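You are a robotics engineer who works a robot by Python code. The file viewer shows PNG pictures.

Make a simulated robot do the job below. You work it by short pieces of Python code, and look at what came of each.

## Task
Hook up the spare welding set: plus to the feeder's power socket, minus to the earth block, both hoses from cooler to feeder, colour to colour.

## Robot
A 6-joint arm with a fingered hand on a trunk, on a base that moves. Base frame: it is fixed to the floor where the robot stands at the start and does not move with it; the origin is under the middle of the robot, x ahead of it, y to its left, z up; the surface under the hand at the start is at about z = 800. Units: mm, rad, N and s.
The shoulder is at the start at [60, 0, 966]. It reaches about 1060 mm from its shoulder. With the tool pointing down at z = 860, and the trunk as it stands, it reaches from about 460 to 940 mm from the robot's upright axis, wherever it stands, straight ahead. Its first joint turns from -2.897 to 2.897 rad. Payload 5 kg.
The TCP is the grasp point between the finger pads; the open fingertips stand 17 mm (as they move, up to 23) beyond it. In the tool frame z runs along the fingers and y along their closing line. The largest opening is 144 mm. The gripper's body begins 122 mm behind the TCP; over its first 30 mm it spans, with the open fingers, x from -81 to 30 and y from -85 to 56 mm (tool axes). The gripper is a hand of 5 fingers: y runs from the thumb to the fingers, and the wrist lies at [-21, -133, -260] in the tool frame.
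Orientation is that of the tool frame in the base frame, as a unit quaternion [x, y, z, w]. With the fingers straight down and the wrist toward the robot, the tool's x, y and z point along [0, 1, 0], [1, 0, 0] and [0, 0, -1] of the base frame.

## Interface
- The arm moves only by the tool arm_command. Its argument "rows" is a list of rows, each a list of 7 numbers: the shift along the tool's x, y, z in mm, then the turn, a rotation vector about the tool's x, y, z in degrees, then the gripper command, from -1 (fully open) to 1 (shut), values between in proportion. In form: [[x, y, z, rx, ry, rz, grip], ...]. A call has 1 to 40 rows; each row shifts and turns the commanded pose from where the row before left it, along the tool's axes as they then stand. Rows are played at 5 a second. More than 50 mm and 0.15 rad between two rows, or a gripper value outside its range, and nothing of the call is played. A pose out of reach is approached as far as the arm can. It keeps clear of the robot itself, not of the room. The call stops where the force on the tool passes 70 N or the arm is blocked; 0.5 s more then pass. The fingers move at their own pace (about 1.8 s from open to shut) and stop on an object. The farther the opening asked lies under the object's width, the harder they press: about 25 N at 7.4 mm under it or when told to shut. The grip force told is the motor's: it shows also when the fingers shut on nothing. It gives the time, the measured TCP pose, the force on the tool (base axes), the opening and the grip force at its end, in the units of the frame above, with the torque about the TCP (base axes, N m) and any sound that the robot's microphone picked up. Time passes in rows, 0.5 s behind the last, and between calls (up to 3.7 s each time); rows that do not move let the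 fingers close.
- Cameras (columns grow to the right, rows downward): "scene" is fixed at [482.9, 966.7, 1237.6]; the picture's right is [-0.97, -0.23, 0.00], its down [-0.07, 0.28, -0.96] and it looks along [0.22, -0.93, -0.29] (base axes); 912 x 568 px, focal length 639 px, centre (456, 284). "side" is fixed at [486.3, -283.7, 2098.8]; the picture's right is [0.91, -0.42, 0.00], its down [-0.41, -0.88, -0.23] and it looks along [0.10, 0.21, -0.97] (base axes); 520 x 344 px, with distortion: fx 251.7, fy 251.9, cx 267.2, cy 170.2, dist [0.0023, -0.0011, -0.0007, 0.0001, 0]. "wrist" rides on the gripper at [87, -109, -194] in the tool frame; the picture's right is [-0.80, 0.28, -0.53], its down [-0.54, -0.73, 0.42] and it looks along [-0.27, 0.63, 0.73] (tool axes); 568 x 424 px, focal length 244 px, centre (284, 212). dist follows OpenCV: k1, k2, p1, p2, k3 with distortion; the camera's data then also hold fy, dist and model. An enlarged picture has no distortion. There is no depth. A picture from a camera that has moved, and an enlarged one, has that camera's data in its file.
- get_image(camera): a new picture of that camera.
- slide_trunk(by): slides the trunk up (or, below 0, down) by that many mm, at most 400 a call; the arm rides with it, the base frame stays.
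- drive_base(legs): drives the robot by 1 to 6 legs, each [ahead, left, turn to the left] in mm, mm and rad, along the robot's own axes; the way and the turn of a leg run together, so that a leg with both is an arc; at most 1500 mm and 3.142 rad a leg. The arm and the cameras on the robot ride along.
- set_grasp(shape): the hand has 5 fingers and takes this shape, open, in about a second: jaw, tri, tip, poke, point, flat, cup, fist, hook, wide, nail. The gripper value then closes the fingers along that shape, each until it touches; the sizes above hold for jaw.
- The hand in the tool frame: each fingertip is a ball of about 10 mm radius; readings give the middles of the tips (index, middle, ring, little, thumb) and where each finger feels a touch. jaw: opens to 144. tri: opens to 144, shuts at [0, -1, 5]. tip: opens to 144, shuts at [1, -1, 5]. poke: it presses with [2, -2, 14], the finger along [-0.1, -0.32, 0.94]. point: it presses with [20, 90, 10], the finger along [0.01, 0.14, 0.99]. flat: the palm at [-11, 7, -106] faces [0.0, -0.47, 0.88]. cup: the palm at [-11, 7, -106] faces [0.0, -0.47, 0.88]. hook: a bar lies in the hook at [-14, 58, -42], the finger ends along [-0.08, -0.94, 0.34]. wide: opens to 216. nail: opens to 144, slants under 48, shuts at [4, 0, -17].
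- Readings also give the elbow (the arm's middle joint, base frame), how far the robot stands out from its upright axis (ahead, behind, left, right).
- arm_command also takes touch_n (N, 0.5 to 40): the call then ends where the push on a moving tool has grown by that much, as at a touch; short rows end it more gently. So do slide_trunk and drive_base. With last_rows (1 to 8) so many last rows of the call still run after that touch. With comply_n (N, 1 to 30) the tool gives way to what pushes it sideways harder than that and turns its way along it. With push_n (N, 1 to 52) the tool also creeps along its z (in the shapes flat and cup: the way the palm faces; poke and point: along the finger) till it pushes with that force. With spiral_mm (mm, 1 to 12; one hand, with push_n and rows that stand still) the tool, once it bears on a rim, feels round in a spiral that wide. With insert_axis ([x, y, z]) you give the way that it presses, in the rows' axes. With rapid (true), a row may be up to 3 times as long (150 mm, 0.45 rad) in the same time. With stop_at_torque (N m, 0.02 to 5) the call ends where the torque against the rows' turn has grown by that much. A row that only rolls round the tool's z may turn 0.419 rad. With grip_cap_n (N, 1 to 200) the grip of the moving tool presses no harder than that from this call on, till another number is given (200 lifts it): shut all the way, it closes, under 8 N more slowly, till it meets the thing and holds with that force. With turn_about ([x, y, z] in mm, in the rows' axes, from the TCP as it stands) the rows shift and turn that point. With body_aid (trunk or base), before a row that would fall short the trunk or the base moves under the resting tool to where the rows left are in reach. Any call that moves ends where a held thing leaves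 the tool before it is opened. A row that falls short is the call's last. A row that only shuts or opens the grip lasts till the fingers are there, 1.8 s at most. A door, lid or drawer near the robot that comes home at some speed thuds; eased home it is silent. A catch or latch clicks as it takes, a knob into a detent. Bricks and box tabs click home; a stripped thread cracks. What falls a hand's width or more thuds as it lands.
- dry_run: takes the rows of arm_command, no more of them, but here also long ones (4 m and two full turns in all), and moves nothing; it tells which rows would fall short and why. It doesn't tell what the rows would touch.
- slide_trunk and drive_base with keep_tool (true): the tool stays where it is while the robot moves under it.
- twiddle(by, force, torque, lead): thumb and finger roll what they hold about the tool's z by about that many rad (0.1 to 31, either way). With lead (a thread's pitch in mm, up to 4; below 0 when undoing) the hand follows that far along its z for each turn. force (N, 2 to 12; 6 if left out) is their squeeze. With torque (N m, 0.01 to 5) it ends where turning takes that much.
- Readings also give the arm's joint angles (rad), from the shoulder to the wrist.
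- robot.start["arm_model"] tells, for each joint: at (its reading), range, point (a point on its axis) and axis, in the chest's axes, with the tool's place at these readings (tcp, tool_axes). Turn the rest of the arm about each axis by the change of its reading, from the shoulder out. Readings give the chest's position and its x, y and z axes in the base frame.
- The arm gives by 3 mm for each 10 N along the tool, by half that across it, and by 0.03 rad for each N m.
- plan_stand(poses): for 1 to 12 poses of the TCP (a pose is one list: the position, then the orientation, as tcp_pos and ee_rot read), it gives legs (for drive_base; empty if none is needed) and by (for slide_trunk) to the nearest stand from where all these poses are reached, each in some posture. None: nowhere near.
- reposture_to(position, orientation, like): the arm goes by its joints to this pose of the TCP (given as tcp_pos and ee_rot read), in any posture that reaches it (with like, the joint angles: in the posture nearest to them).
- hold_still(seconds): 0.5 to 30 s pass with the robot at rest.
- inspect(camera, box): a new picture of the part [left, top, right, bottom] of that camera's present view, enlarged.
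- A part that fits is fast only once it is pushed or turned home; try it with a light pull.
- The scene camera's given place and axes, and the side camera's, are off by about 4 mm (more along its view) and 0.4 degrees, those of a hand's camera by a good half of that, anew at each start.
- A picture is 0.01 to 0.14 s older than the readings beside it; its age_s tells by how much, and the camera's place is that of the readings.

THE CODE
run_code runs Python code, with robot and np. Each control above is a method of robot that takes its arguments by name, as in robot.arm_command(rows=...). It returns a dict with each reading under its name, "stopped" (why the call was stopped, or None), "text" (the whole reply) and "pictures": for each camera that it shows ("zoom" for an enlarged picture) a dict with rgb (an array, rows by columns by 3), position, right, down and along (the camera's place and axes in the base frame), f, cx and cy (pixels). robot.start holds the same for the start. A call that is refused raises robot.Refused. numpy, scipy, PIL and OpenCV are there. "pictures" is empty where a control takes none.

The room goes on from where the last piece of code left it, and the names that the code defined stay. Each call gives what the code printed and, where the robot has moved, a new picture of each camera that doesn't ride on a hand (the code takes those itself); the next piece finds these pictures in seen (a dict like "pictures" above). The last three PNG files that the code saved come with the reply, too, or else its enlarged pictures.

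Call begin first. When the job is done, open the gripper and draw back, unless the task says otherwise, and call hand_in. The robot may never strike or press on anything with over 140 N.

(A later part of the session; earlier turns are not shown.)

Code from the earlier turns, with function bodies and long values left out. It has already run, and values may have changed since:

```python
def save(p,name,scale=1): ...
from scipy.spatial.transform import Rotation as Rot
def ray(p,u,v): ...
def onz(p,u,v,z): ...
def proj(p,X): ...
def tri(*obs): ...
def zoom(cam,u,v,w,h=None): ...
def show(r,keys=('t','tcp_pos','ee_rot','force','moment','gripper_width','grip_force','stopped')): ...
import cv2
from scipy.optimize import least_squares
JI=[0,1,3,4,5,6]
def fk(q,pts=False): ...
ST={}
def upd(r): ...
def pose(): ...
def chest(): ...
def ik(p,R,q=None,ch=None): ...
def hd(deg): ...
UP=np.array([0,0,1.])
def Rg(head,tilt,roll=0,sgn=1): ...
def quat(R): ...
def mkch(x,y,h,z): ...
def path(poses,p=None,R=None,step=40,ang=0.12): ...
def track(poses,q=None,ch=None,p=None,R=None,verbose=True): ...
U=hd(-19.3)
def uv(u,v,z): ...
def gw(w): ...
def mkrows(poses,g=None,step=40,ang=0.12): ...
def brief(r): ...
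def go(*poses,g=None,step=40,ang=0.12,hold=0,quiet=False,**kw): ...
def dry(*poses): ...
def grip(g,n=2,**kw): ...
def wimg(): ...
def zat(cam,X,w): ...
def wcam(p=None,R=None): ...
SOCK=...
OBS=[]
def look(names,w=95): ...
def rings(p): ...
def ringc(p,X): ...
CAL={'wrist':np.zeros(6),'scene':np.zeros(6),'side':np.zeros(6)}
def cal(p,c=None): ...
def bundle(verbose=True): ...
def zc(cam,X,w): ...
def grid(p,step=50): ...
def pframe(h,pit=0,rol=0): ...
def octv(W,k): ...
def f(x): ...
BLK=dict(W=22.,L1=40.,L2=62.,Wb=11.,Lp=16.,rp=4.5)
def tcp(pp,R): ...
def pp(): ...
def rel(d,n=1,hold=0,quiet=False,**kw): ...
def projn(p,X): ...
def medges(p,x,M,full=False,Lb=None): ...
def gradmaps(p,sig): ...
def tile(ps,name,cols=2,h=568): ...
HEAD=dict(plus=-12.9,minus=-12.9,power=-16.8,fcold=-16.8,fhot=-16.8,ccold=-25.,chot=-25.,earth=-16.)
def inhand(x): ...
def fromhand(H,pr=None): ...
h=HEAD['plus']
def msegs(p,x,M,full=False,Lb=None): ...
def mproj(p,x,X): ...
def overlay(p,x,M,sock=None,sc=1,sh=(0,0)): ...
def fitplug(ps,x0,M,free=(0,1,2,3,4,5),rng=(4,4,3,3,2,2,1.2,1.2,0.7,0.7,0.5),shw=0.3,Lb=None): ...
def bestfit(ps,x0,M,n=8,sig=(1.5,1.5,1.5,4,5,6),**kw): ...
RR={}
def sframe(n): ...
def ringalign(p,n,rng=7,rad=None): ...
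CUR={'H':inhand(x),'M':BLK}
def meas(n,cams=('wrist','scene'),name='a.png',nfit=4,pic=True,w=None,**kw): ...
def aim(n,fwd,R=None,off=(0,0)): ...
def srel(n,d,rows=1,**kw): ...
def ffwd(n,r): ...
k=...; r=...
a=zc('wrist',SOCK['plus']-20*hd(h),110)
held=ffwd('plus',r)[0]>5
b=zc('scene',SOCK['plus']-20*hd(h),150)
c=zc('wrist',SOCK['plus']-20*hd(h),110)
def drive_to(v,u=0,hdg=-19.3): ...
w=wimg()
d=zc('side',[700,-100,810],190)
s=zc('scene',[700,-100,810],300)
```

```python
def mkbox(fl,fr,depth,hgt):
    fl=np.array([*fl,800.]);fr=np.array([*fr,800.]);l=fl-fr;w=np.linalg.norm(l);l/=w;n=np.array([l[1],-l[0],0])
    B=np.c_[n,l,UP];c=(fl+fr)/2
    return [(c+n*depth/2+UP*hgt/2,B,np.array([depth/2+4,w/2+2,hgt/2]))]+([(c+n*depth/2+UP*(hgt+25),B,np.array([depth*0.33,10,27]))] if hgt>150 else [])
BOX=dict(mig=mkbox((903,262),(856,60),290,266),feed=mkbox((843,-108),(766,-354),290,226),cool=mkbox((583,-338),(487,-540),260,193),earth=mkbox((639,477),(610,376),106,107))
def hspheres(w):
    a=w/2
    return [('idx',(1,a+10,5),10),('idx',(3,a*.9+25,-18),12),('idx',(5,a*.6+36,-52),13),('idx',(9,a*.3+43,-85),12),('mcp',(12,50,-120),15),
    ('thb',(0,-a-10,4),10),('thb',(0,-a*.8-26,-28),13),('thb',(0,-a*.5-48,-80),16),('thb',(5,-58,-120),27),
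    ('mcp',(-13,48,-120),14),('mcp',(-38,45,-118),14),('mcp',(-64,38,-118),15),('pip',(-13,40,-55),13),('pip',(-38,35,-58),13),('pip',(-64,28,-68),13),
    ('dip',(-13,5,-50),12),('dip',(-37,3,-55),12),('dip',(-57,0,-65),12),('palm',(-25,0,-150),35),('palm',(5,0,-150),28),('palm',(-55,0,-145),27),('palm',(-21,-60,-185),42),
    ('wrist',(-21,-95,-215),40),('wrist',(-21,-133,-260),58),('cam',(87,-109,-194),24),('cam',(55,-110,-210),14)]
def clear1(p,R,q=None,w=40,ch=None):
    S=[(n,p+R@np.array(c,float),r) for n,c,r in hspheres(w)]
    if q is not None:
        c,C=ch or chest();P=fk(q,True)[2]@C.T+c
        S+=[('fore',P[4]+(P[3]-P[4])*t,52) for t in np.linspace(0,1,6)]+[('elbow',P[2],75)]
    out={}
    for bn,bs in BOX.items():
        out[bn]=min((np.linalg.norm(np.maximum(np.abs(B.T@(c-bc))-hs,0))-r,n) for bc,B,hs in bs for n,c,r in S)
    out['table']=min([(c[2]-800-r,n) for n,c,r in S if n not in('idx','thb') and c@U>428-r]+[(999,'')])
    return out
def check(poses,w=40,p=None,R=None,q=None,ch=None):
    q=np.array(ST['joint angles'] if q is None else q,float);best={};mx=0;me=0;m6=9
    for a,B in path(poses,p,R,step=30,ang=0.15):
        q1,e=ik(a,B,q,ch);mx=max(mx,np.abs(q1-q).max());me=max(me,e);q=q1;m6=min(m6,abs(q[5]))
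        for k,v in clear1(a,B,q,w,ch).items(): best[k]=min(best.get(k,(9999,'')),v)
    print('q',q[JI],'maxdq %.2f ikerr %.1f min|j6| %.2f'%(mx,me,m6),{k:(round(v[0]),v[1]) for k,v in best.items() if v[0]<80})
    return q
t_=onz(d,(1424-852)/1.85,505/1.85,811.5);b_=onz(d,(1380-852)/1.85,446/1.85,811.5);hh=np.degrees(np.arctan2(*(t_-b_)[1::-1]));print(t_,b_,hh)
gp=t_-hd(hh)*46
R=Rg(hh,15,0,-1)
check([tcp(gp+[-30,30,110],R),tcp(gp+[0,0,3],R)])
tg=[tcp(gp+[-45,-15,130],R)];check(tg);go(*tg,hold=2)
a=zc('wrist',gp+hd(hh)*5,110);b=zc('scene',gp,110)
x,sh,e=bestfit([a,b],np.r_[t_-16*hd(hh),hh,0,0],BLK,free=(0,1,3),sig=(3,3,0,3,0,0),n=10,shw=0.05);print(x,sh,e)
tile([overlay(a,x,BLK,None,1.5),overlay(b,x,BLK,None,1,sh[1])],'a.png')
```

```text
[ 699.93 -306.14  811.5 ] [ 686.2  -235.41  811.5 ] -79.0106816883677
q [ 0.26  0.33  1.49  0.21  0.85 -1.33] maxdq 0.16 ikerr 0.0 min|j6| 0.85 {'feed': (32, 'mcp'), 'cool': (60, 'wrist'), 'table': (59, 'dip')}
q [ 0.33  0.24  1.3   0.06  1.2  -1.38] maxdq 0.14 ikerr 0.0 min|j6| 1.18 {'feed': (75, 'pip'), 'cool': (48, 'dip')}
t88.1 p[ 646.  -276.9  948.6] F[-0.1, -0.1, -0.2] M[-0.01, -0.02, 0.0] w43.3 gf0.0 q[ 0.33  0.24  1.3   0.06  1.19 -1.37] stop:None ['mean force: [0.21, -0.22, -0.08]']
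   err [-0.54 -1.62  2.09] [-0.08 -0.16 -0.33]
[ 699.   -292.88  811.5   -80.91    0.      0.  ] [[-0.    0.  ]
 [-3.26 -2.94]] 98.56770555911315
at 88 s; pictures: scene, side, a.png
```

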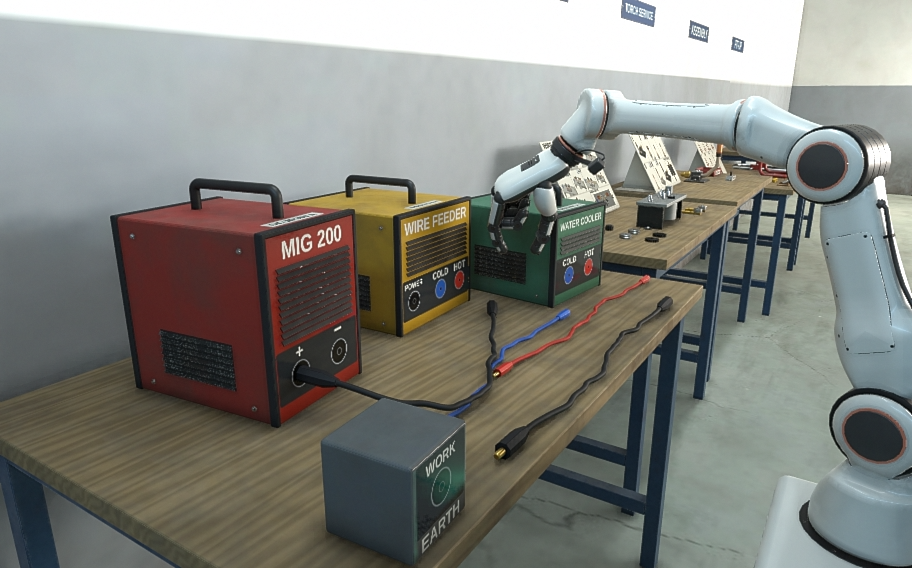

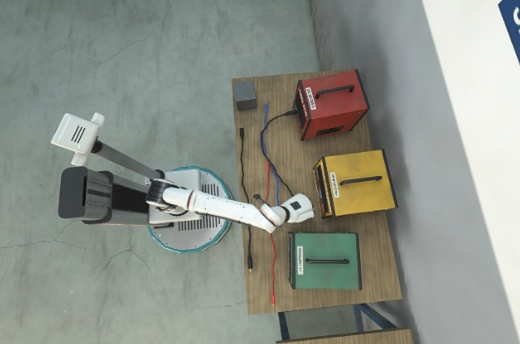

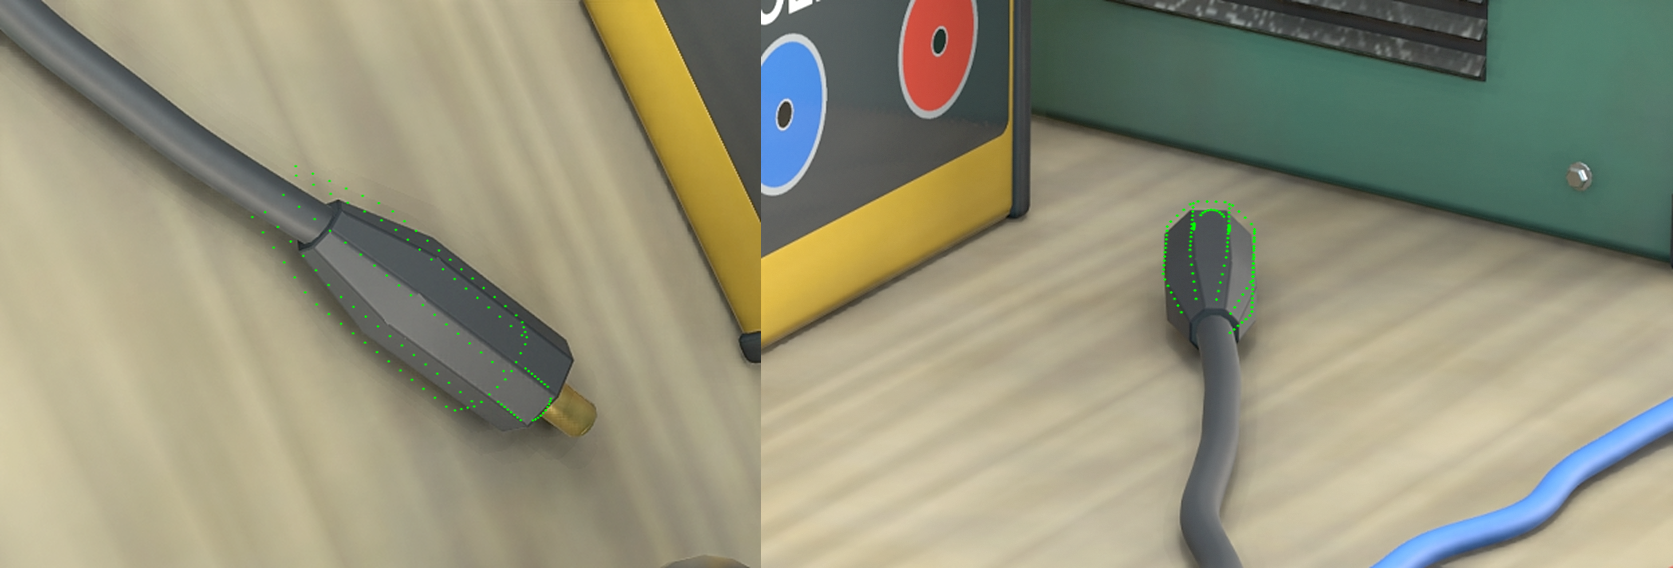

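```python
def escore(p,x,M,sig):
    key='gm%g'%sig
    if key not in p:
        gx,gy=gradmaps(p,sig);p[key]=((gx*gx).sum(2),(gx*gy).sum(2),(gy*gy).sum(2))
    A,B,C=p[key];X,D,ws=msegs(p,x,M);return X,D,ws,A,B,C
def tablefit(p,x0,M,rng=22,dh=14,pic=None):
    x0=np.array(x0,float);s=p['f']/((x0[:3]-p['position'])@p['along']);cands=[]
    g=np.arange(-rng,rng+.1,1.5);dx,dy=[v.ravel() for v in np.meshgrid(g,g)]
    for dhh in np.arange(-dh,dh+.1,2):
        x=x0.copy();x[3]+=dhh;X,D,ws,A,B,C=escore(p,x,M,round(max(1.2,0.7*s),1))
        q=mproj(p,x,X);d=mproj(p,x,X+D*.1)-q;ns=np.c_[-d[:,1],d[:,0]];ns/=np.linalg.norm(ns,axis=1)[:,None]
        Wp=x[:3]+X@pframe(*x[3:6]).T;Q=projn(p,(Wp[None]+np.c_[dx,dy,0*dx][:,None]).reshape(-1,3)).reshape(len(dx),-1,2)-.5
        iy=np.clip(np.round(Q[...,1]).astype(int),0,A.shape[0]-1);ix=np.clip(np.round(Q[...,0]).astype(int),0,A.shape[1]-1)
        gn=np.sqrt(np.maximum(A[iy,ix]*ns[:,0]**2+2*B[iy,ix]*ns[:,0]*ns[:,1]+C[iy,ix]*ns[:,1]**2,0));gt=np.sqrt(np.maximum(A[iy,ix]+C[iy,ix]-gn**2,0))
        v=(np.clip(gn-gt,0,7)*ws).sum(1)
        for i in np.argsort(-v)[:2]: cands.append((v[i],x+[dx[i],dy[i],0,0,0,0]))
    cands.sort(key=lambda c:-c[0])
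    out=[fitplug([p],c[1],M,free=(0,1,3,5),rng=(2,1.5,1.2,0.8,0.6,0.5)) for c in cands[:6]]
    x,_,e=max(out,key=lambda o:o[2]);print('table fit',x,'score %.0f'%e);return x
ZB=811.5
xw=tablefit(a,x,BLK);xs=tablefit(b,xw,BLK,rng=9,dh=4)
d2=zc('side',xw[:3],87)
for p in look(['power','fcold','fhot','minus']):
    c=ringc(cal(p),SOCK[p['name']]);p['c']=None if c is None else c[0]
    if c is not None: print(p['name'],(c[0]-proj(cal(p),SOCK[p['name']]))*((SOCK[p['name']]-p['position'])@p['along'])/p['f'])
for n in ['fcold','fhot']:
    p=zat('scene',SOCK[n],150);p['name']=n;c=ringc(cal(p),SOCK[n]);p['c']=None if c is None else c[0];OBS.append(p);print(n,c)
tile([overlay(a,xw,BLK,None,1.5),overlay(b,xs,BLK)],'a.png')
```

```text
table fit [ 704.28 -304.8   811.5   -78.23    0.      1.84] score 98
table fit [ 703.92 -301.64  811.5   -80.63    0.     -0.26] score 54
power [-0.13 -1.68]
fcold [-0.22 -3.24]
fcold (array([467.09, 288.62]), np.float64(7.570969060977974))
fhot (array([467.8 , 288.54]), np.float64(7.458535890947035))
at 88 s; pictures: a.png
```

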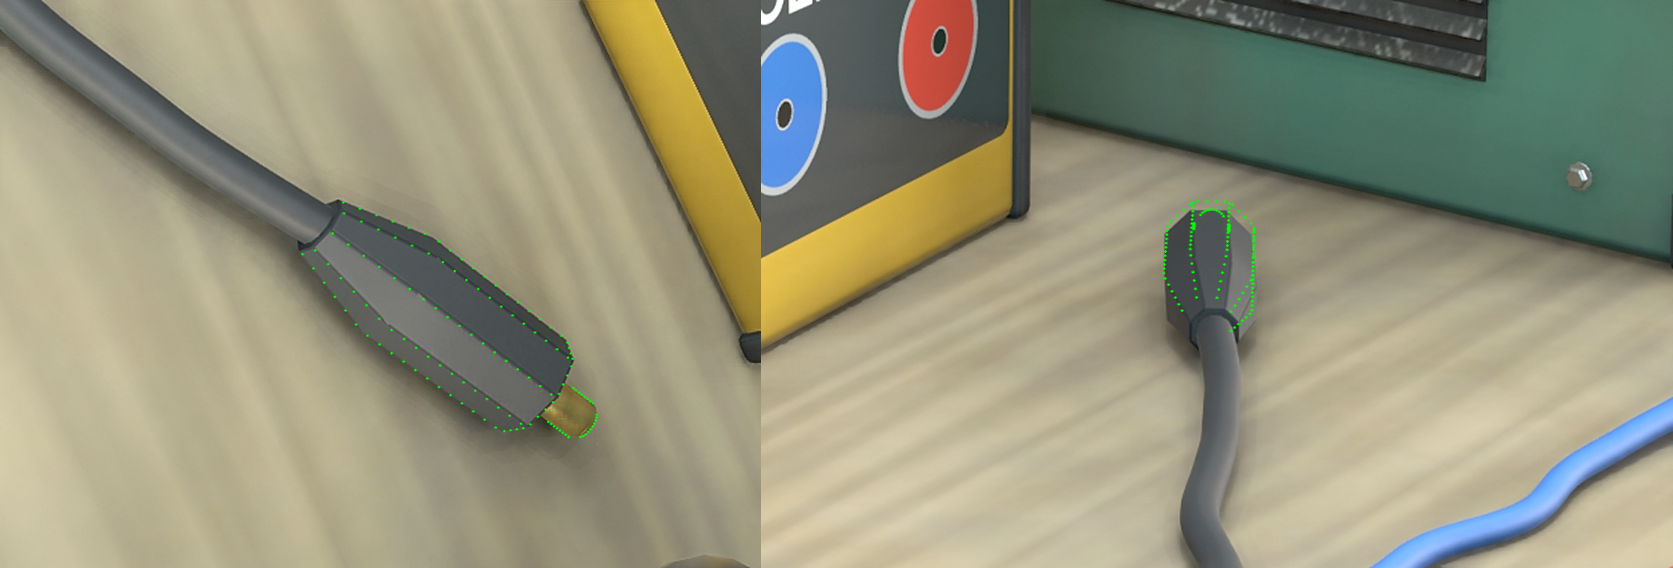

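```python
def settle(tg,tol=1.0,n=2):
    for i in range(n):
        e=tg[0]-pose()[0]
        if np.linalg.norm(e)<tol: break
        go(tg,hold=1,quiet=True)
def descend(x,M,tilt,sgn=1,d=26,roll=0,wo=None,z0=822):
    gp=x[:3]-d*hd(x[3]);R=Rg(x[3],tilt,roll,sgn);wo=wo or M['W']+16
    go(tcp([*gp[:2],865],R),g=gw(wo),hold=1,quiet=True)
    r=go(tcp([*gp[:2],z0+6],R),touch_n=4,step=10,quiet=True)
    if r['stopped']: print('early touch');return r
    settle(tcp([*gp[:2],z0+6],R))
    r=rel([0,0,-22],n=14,touch_n=2.5,quiet=True)
    print('down: pinch-gp',pframe(x[3]).T@(pp()-[*gp[:2],800]),[l for l in r['text'].split('\n') if l.startswith('touch')],r['force'],r['stopped'] is not None)
    return r
descend(xw,BLK,15,-1,28)
r=grip(1.0,n=5,grip_cap_n=14)
r=rel([0,0,45],n=4,hold=1)
tg=[tcp([700,-230,890],Rg(-60,15,0,-1)),tcp([715,-160,890],Rg(-25,15,0,-1)),tcp([725,-125,870],Rg(-5,15,0,-1))]
check(tg,22)
save(zc('wrist',pp(),160),'a.png')
```

```text
err [-0.23  0.58 -2.41] [-0.07  0.38 -0.12]
   err [-0.43  0.78  1.89] [-0.25 -0.29  0.54]
   err [ 1.47 -1.92 -2.31] [ 0.21  0.01 -0.06]
down: pinch-gp [ 1.66  1.57 14.19] ['touch: [-, -, -, -, [4.8, -35.3, 18.4]]'] [-0.5, -0.2, 1.0] True
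t96.9 p[ 702.  -277.6  816.8] F[0.5, -0.2, 1.9] M[0.01, -0.08, -0.02] w19.4 gf13.8 q[ 0.28  0.38  1.42  0.22  0.89 -1.38] stop:None ['mean force: [0.65, 0.09, 2.22]', 'touch: [[1.9, 8.7, 9.0], -, -, -, [0.9, -14.9, 3.0]]']
t98.4 p[ 700.6 -276.7  863.3] F[-0.8, 0.2, -0.3] M[-0.02, -0.02, 0.0] w18.1 gf14.3 q[ 0.28  0.37  1.32  0.14  1.   -1.35] stop:None ['touch: [[0.7, 6.1, 6.1], -, -, -, [1.1, -16.3, 4.6]]']
q [ 0.18  0.69  0.81 -0.01  2.08 -2.72] maxdq 0.14 ikerr 0.0 min|j6| 1.08 {'feed': (22, 'mcp'), 'cool': (75, 'palm')}
at 98 s; pictures: scene, side, a.png
```

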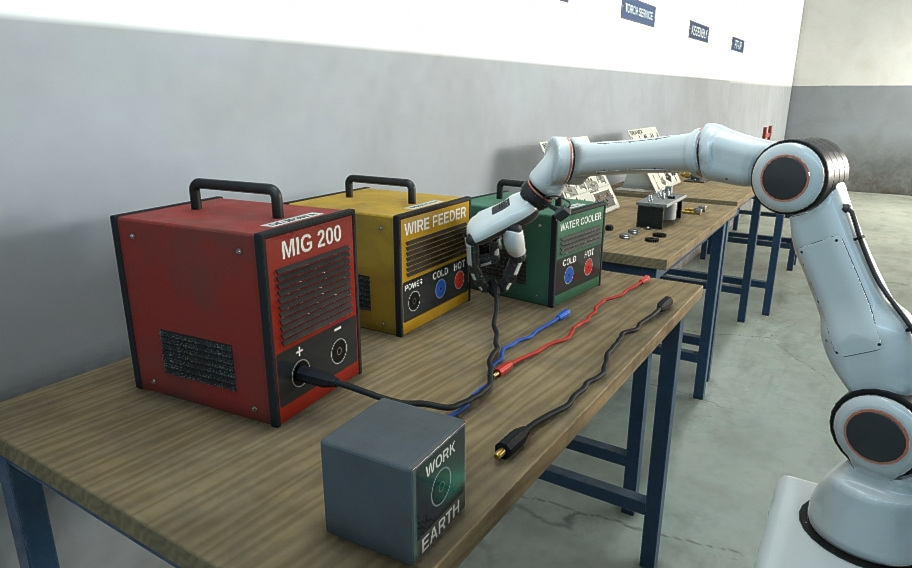

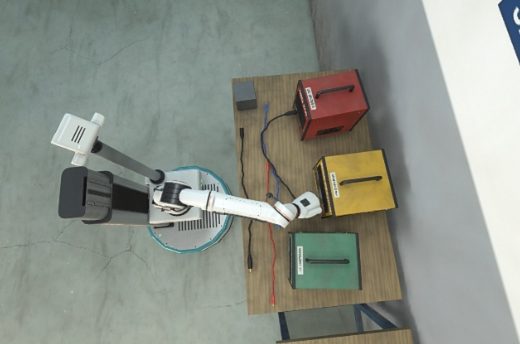

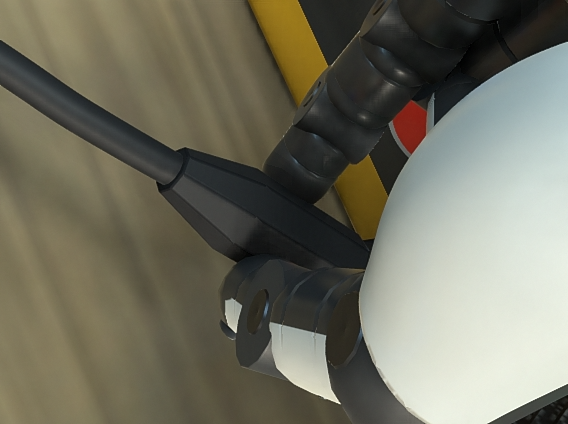

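```python
tg=[tcp([690,-230,900],Rg(-60,15,0,-1)),tcp([705,-160,900],Rg(-30,15,0,-1)),tcp([722,-122,870],Rg(-12,15,0,-1)),tcp([722,-122,830],Rg(-12,15,0,-1))]
dry(*tg)
go(*tg,step=15,ang=0.07,hold=1)
r=rel([0,0,-20],n=12,touch_n=2.5);print(pp())
save(zc('scene',[700,-30,810],300),'a.png')
```

```text
every row is in reach
fingertips at the last pose, as now bent (base frame): [[724.0, -110.0, 829.0], [711.0, -125.0, 919.0], [730.0, -131.0, 933.0], [744.0, -136.0, 945.0], [718.0, -147.0, 831.0]]
t103.4 p[ 723.1 -122.4  835. ] F[0.0, 0.2, -0.7] M[0.02, -0.03, -0.1] w18.1 gf14.0 q[ 0.18  0.59  1.07  0.14  1.79 -2.58] stop:None ['touch: [[2.4, 6.2, 5.9], -, -, -, [1.9, -15.9, 3.5]]']
t106.2 p[ 721.9 -122.1  818.7] F[-0.6, 0.5, 0.5] M[0.06, 0.06, -0.08] w18.3 gf14.3 q[ 0.18  0.59  1.1   0.15  1.76 -2.58] stop:stopped in row 12: the force on the tool changed by as much as was asked; the commanded pose now lies on the row's line, as far along as the tool got ['touch: [[1.8, 6.7, 5.2], -, -, -, [0.6, -16.2, 3.3]]', "stopped in row 12: the force on the tool changed by as much as was asked; the commanded pose now lies on the row's line, as far along as the tool got"]
[ 722.39 -122.71  813.69]
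at 106 s; pictures: scene, side, a.png
```

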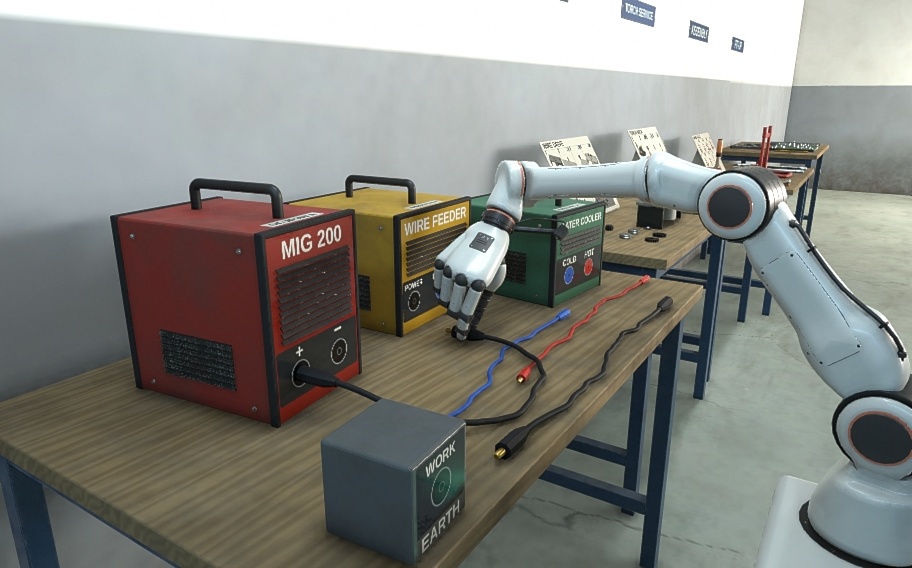

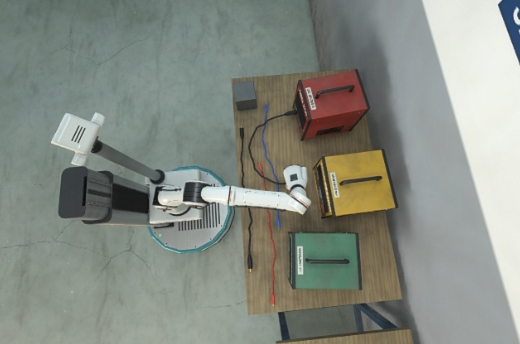

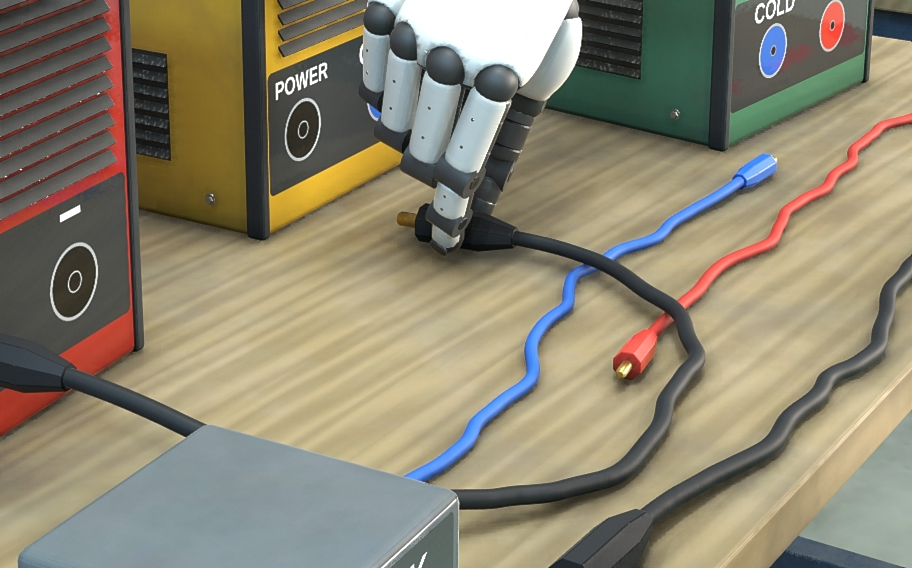

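```python
grip(gw(40),3)
rel([0,0,70],n=4)
tg=[(uv(630,130,980),Rg(150,0)),(uv(600,130,990),Rg(70,0)),(uv(620,110,950),Rg(-15,25))]
check(tg);go(*tg,hold=2)
d=zc('side',[722,-122,811],120);b=zc('scene',[722,-122,811],120);a=zc('wrist',[722,-122,811],130)
tile([a,b,d],'a.png',cols=3,h=400)
```

```text
t107.9 p[ 721.9 -122.2  818.6] F[-0.6, -0.2, -0.6] M[-0.02, 0.0, -0.01] w42.5 gf0.0 q[ 0.18  0.59  1.1   0.15  1.75 -2.59] stop:None ['mean force: [0.09, -0.17, 0.27]']
t109.1 p[ 721.8 -121.4  888.5] F[0.0, 0.5, 0.2] M[-0.01, -0.04, 0.02] w42.3 gf0.1 q[ 0.18  0.6   0.91  0.06  1.94 -2.56] stop:None []
q [-0.31 -0.03  1.68 -1.22  1.58  1.62] maxdq 0.22 ikerr 0.0 min|j6| 1.11 {'feed': (65, 'pip')}
t116.3 p[ 622.1 -103.1  950.2] F[0.5, 0.2, 0.8] M[0.0, -0.03, 0.03] w42.3 gf0.1 q[-0.3  -0.02  1.67 -1.22  1.58  1.61] stop:None ['mean force: [-0.22, 0.08, -0.04]']
   err [ 0.59 -2.    0.2 ] [ 0.05  0.06 -0.06]
at 116 s; pictures: scene, side, a.png
```

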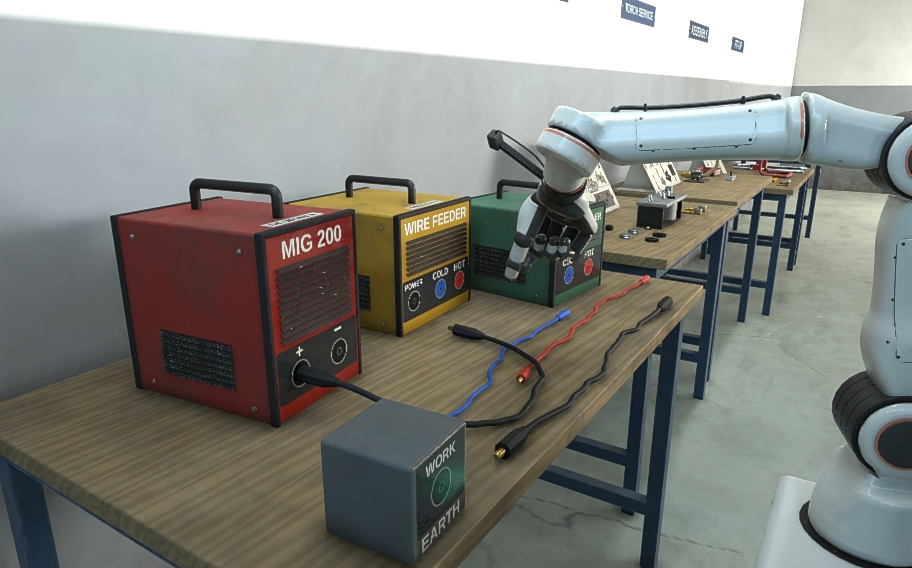

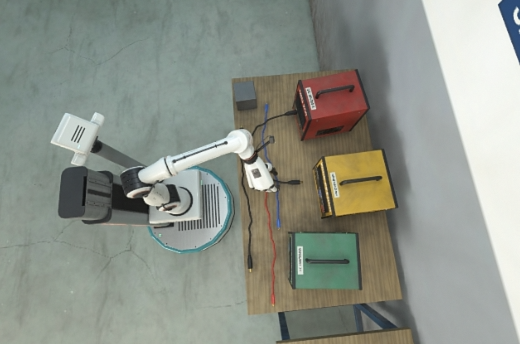

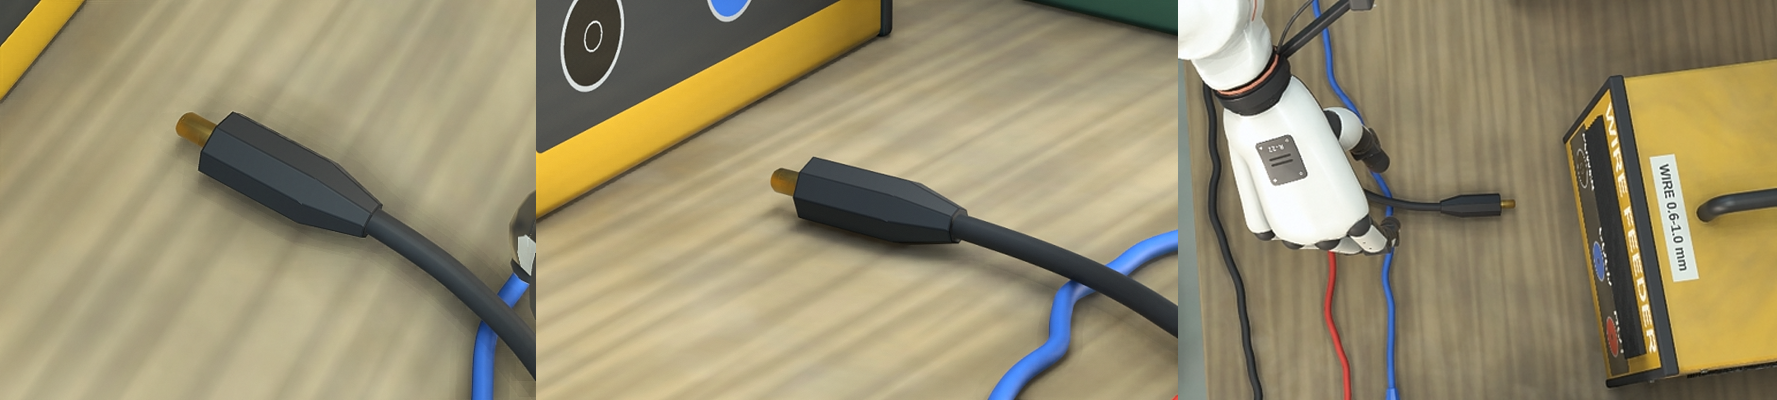

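```python
x0=np.r_[748,-130,ZB,-20,0,0]
xw=tablefit(a,x0,BLK);xs=tablefit(b,xw,BLK,rng=12,dh=4);xd=tablefit(d,xw,BLK,rng=22,dh=4)
def uncal(p):
    c=CAL[p['cam']];B2=np.c_[p['right'],p['down'],p['along']];B=B2@Rot.from_rotvec(np.radians(c[3:])).as_matrix().T
    q={k:v for k,v in p.items() if not k.startswith('gm')};q.update(position=p['position']-B@c[:3],right=B[:,0],down=B[:,1],along=B[:,2]);return q
LZ={}
def landmark(name,pairs,z=None):
    SOCK[name]=pairs[0][1][:3].copy()
    if z is not None: LZ[name]=z
    for p,x in pairs:
        q=uncal(p);q['name']=name;q['c']=proj(p,x[:3]);OBS.append(q)
def slook(names):
    for p in look(names):
        c=ringc(cal(p),SOCK[p['name']]);p['c']=None if c is None else c[0]
        if c is not None: print(p['name'],(c[0]-proj(cal(p),SOCK[p['name']]))*((SOCK[p['name']]-p['position'])@p['along'])/p['f'],end='; ')
    print()
SN=['plus','minus','power','fcold','fhot','ccold','chot','earth']
def bundle(verbose=True):
    ob=[p for p in OBS if p.get('c') is not None];names=list(SOCK);cams=['wrist','scene','side']
    x0=np.r_[np.concatenate([SOCK[n] for n in names]),np.concatenate([CAL[c] for c in cams])];N=3*len(names)
    def f(x,full=True):
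        res=[]
        for p in ob:
            i=names.index(p['name']);X=x[3*i:3*i+3];j=cams.index(p['cam']);q=cal(p,x[N+6*j:N+6*j+6])
            res.append((proj(q,X)-p['c'])*((X-q['position'])@q['along'])/q['f'])
        if not full: return np.array(res)
        res=[r/dict(wrist=0.9,scene=0.3,side=0.8)[p['cam']] for r,p in zip(res,ob)]
        zs=np.array([x[3*names.index(n)+2] for n in SN[:7]])
        zl=np.array([x[3*names.index(n)+2]-z for n,z in LZ.items()])
        pr=[x[N:N+3]/2.3,x[N+3:N+6]/0.25,x[N+6:N+9]/4.5,x[N+9:N+12]/0.4,x[N+12:N+15]/4.5,x[N+15:N+18]/0.4,(x[:N]-x0[:N])/30,(zs-zs.mean())/0.3,(zl-zl.mean())/0.3,[zl.mean()/1.0]]
        return np.concatenate(res+pr)
    s=least_squares(f,x0,loss='soft_l1',max_nfev=40)
    for i,n in enumerate(names): SOCK[n]=s.x[3*i:3*i+3]
    for j,c in enumerate(cams): CAL[c]=s.x[N+6*j:N+6*j+6]
    res=f(s.x,False)
    if verbose:
        for n in names: print(n,SOCK[n],' '.join(f"{p['cam'][:2]}{np.hypot(*r):.1f}" for p,r in zip(ob,res) if p['name']==n))
        print(CAL)
tile([overlay(a,xw,BLK,None,1.5),overlay(b,xs,BLK),overlay(d,xd,BLK,None,1.5)],'a.png',cols=3,h=400)
landmark('L1',[(a,xw),(b,xs),(d,xd)],811)
slook(['power','fcold','fhot','ccold','chot'])
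bundle()
```

```text
table fit [ 743.42 -141.08  811.5   -22.1     0.    -18.46] score 113
table fit [ 743.72 -135.47  811.5   -21.79    0.    -18.5 ] score 112
table fit [ 740.76 -136.59  811.5   -22.58    0.    -23.17] score 101
power [0.86 1.74]; fcold [0.63 2.21]; fhot [0.71 2.44]; 
plus [889.12 202.37 858.58] wr0.8 wr1.5 wr0.6 wr0.3 wr1.0 wr1.7 wr0.8 sc0.0
minus [868.73 114.56 858.61] wr1.0 wr1.2 wr0.6 wr0.3 wr1.0 wr0.2 wr1.6 sc0.0
power [ 827.84 -149.81  858.64] wr0.8 wr0.8 wr0.3 sc0.1 wr0.4 wr0.3
fcold [ 799.25 -240.45  858.64] wr1.0 wr0.7 wr0.4 wr0.4 sc0.0 wr0.4
fhot [ 776.59 -312.29  858.64] wr0.7 wr0.4 sc0.0 wr0.5
ccold [ 551.18 -403.44  858.63] wr0.3 sc0.0
chot [ 512.23 -484.44  858.62] sc0.0
earth [625.22 424.76 860.87] sc0.0
L1 [ 744.92 -141.83  810.57] wr0.2 sc0.0 si0.0
{'wrist': array([-1.4 , -2.51, -1.75, -0.02, -0.09,  0.08]), 'scene': array([ 0.16, -3.1 ,  1.55,  0.06, -0.13, -0.07]), 'side': array([ 1.03,  0.58, -0.16, -0.11,  0.21,  0.  ])}
at 116 s; pictures: a.png
```

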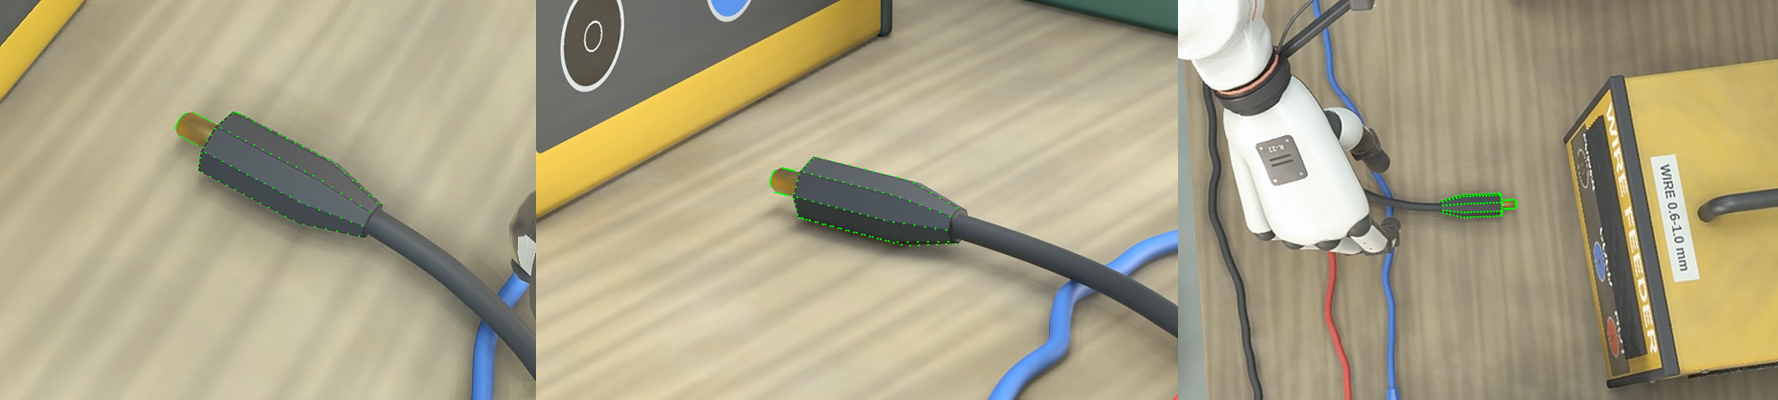

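```python
for n in ['power','fcold','fhot']: HEAD[n]=float(np.degrees(np.arctan2(*(SOCK['power']-SOCK['fhot'])[1::-1]))-90)
for n in ['plus','minus']: HEAD[n]=float(np.degrees(np.arctan2(*(SOCK['plus']-SOCK['minus'])[1::-1]))-90)
print(HEAD)
xw[:2]=SOCK['L1'][:2]
R=Rg(xw[3],35);gp=xw[:3]-29*hd(xw[3]);check([tcp([*gp[:2],865],R),tcp([*gp[:2],815],R)])
descend(xw,BLK,35,1,29)
a1=zc('wrist',pp(),130)
r=grip(1.0,n=5,grip_cap_n=14)
a2=zc('wrist',pp(),130)
r=rel([0,0,45],n=5,hold=2);print(r['fingertips'])
a=zc('wrist',pp()+15*hd(xw[3]),130);b=zc('scene',pp(),130)
x,sh,e=bestfit([a,b],np.r_[pp()+29*hd(xw[3])-[0,0,1],xw[3],5,-10],BLK,sig=(1.5,1.5,1.5,4,5,12),n=10);print(x,sh,e,pp())
tile([a1,a2,overlay(a,x,BLK,None,1.5),overlay(b,x,BLK,None,1,sh[1])],'a.png')
```

```text
{'plus': -13.07605745694002, 'minus': -13.07605745694002, 'power': -17.507149225799495, 'fcold': -17.507149225799495, 'fhot': -17.507149225799495, 'ccold': -25.0, 'chot': -25.0, 'earth': -16.0}
q [-0.3   0.26  1.72 -1.31  1.28  2.22] maxdq 0.10 ikerr 0.0 min|j6| 1.28 {'table': (25, 'pip')}
   err [ 1.32 -1.31  1.61] [-0.15 -0.21 -0.18]
   err [ 0.02  1.69 -1.19] [0.36 0.09 0.33]
down: pinch-gp [-0.84 -0.8  14.61] ['touch: [-, -, -, -, [-6.9, -32.6, 16.9]]'] [0.0, 0.5, 0.2] True
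t125.7 p[ 714.5 -132.1  817.3] F[0.5, -0.7, 0.0] M[-0.03, -0.03, 0.01] w20.1 gf13.8 q[-0.3   0.26  1.72 -1.32  1.28  2.22] stop:None ['mean force: [-0.1, 0.15, 0.5]', 'touch: [[-0.3, 12.0, 6.6], -, -, -, [-0.5, -9.9, 5.3]]']
t127.2 p[ 713.1 -132.2  863.9] F[0.5, 0.5, -0.4] M[0.0, -0.05, -0.04] w20.1 gf14.1 q[-0.3   0.23  1.65 -1.3   1.36  2.1 ] stop:None ['mean force: [0.15, -0.01, -0.69]', 'touch: [[0.0, 12.0, 7.4], -, -, -, [-1.1, -11.5, 5.7]]']
[[0.9, 19.3, 5.8], [-11.7, -3.9, -83.2], [-36.8, -6.5, -93.3], [-52.7, -7.8, -101.1], [-0.8, -17.9, 4.2]]
[ 744.06 -145.87  856.56  -23.03    2.92  -14.64] [[-0.    0.  ]
 [ 0.48 -0.2 ]] 171.11570300374785 [ 716.47 -133.05  860.21]
at 127 s; pictures: scene, side, a.png
```

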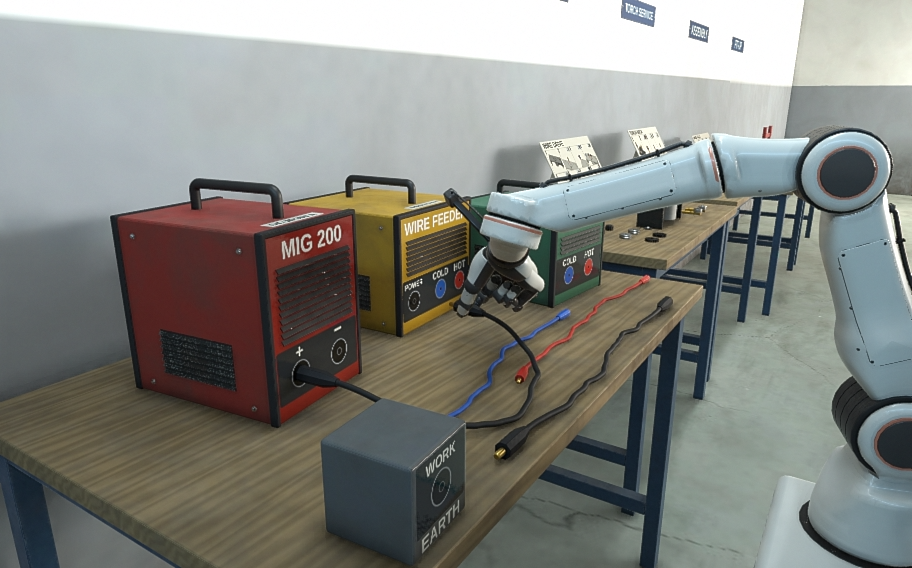

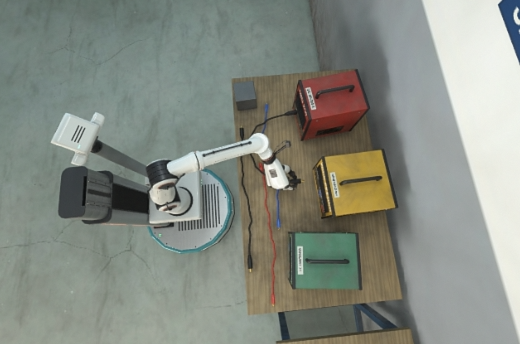

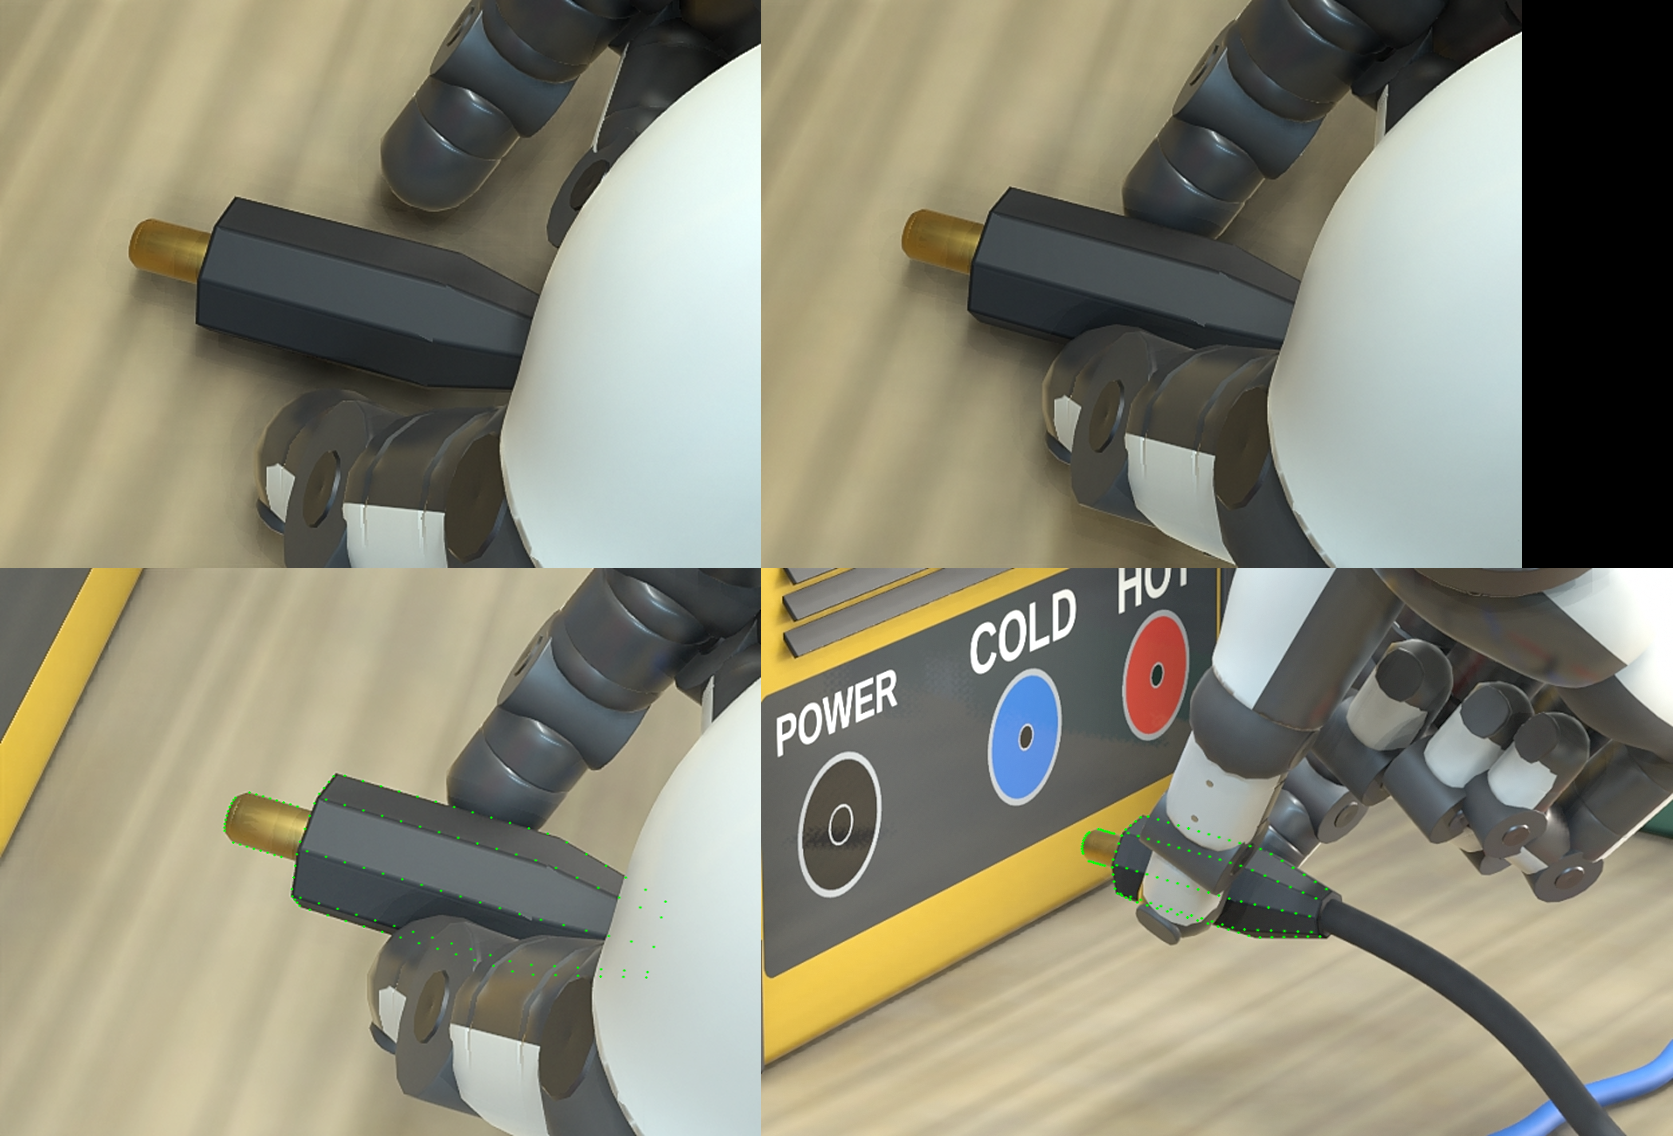

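```python
CUR.update(H=inhand(x),M=BLK);RR['power']=RR['earth']=19.29
def Ral(n,pitch=0):
    R=pose()[1];x=fromhand(CUR['H'])
    return pframe(HEAD[n],pitch)@pframe(x[3],x[4]).T@R
def tiltof(R): return float(np.degrees(np.arcsin(R[2,0])))
def approach(n,fwd,pitch=0,name='a.png',**kw):
    tg=aim(n,fwd,Ral(n,pitch));go(tg,step=10,ang=0.06,hold=2,quiet=True);print('tilt %.1f'%tiltof(pose()[1]),end=' ')
    return meas(n,name=name,**kw)
check([aim('power',-20,Ral('power')),aim('power',17,Ral('power'))],22)
x,t=approach('power',-20,name='a.png')
x,t=approach('power',-6,name='b.png')
```

```text
q [-0.27  0.45  1.32 -1.23  1.36  1.87] maxdq 0.09 ikerr 0.0 min|j6| 1.34 {'mig': (76, 'cam'), 'feed': (17, 'idx'), 'table': (74, 'pip')}
   err [ 0.23  2.28 -0.9 ] [-0.13 -0.05 -0.05]
tilt 32.2 tip(fwd,left,up) [-20.83   0.92   0.91] dyaw -0.0 pitch 0.7 roll -14.5 | pinch [-66.65   3.24   4.3 ] | sh [ 0.1  -0.03] score 169 rings [array([-1.1, -0. , 19.3, 62.5]), array([-0.1,  0.1, 19.3, 67.2])]
   err [ 0.55 -2.22  0.09] [ 0.12 -0.15 -0.07]
tilt 31.6 tip(fwd,left,up) [-6.09 -0.83  0.9 ] dyaw 0.2 pitch 0.8 roll -14.7 | pinch [-50.57   0.36   4.06] | sh [-0.1  -0.02] score 163 rings [array([-0.9,  0.5, 19.3, 56.2]), array([-0.2, -0.1, 19.3, 61.8])]
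at 130 s; pictures: scene, side, a.png, b.png
```

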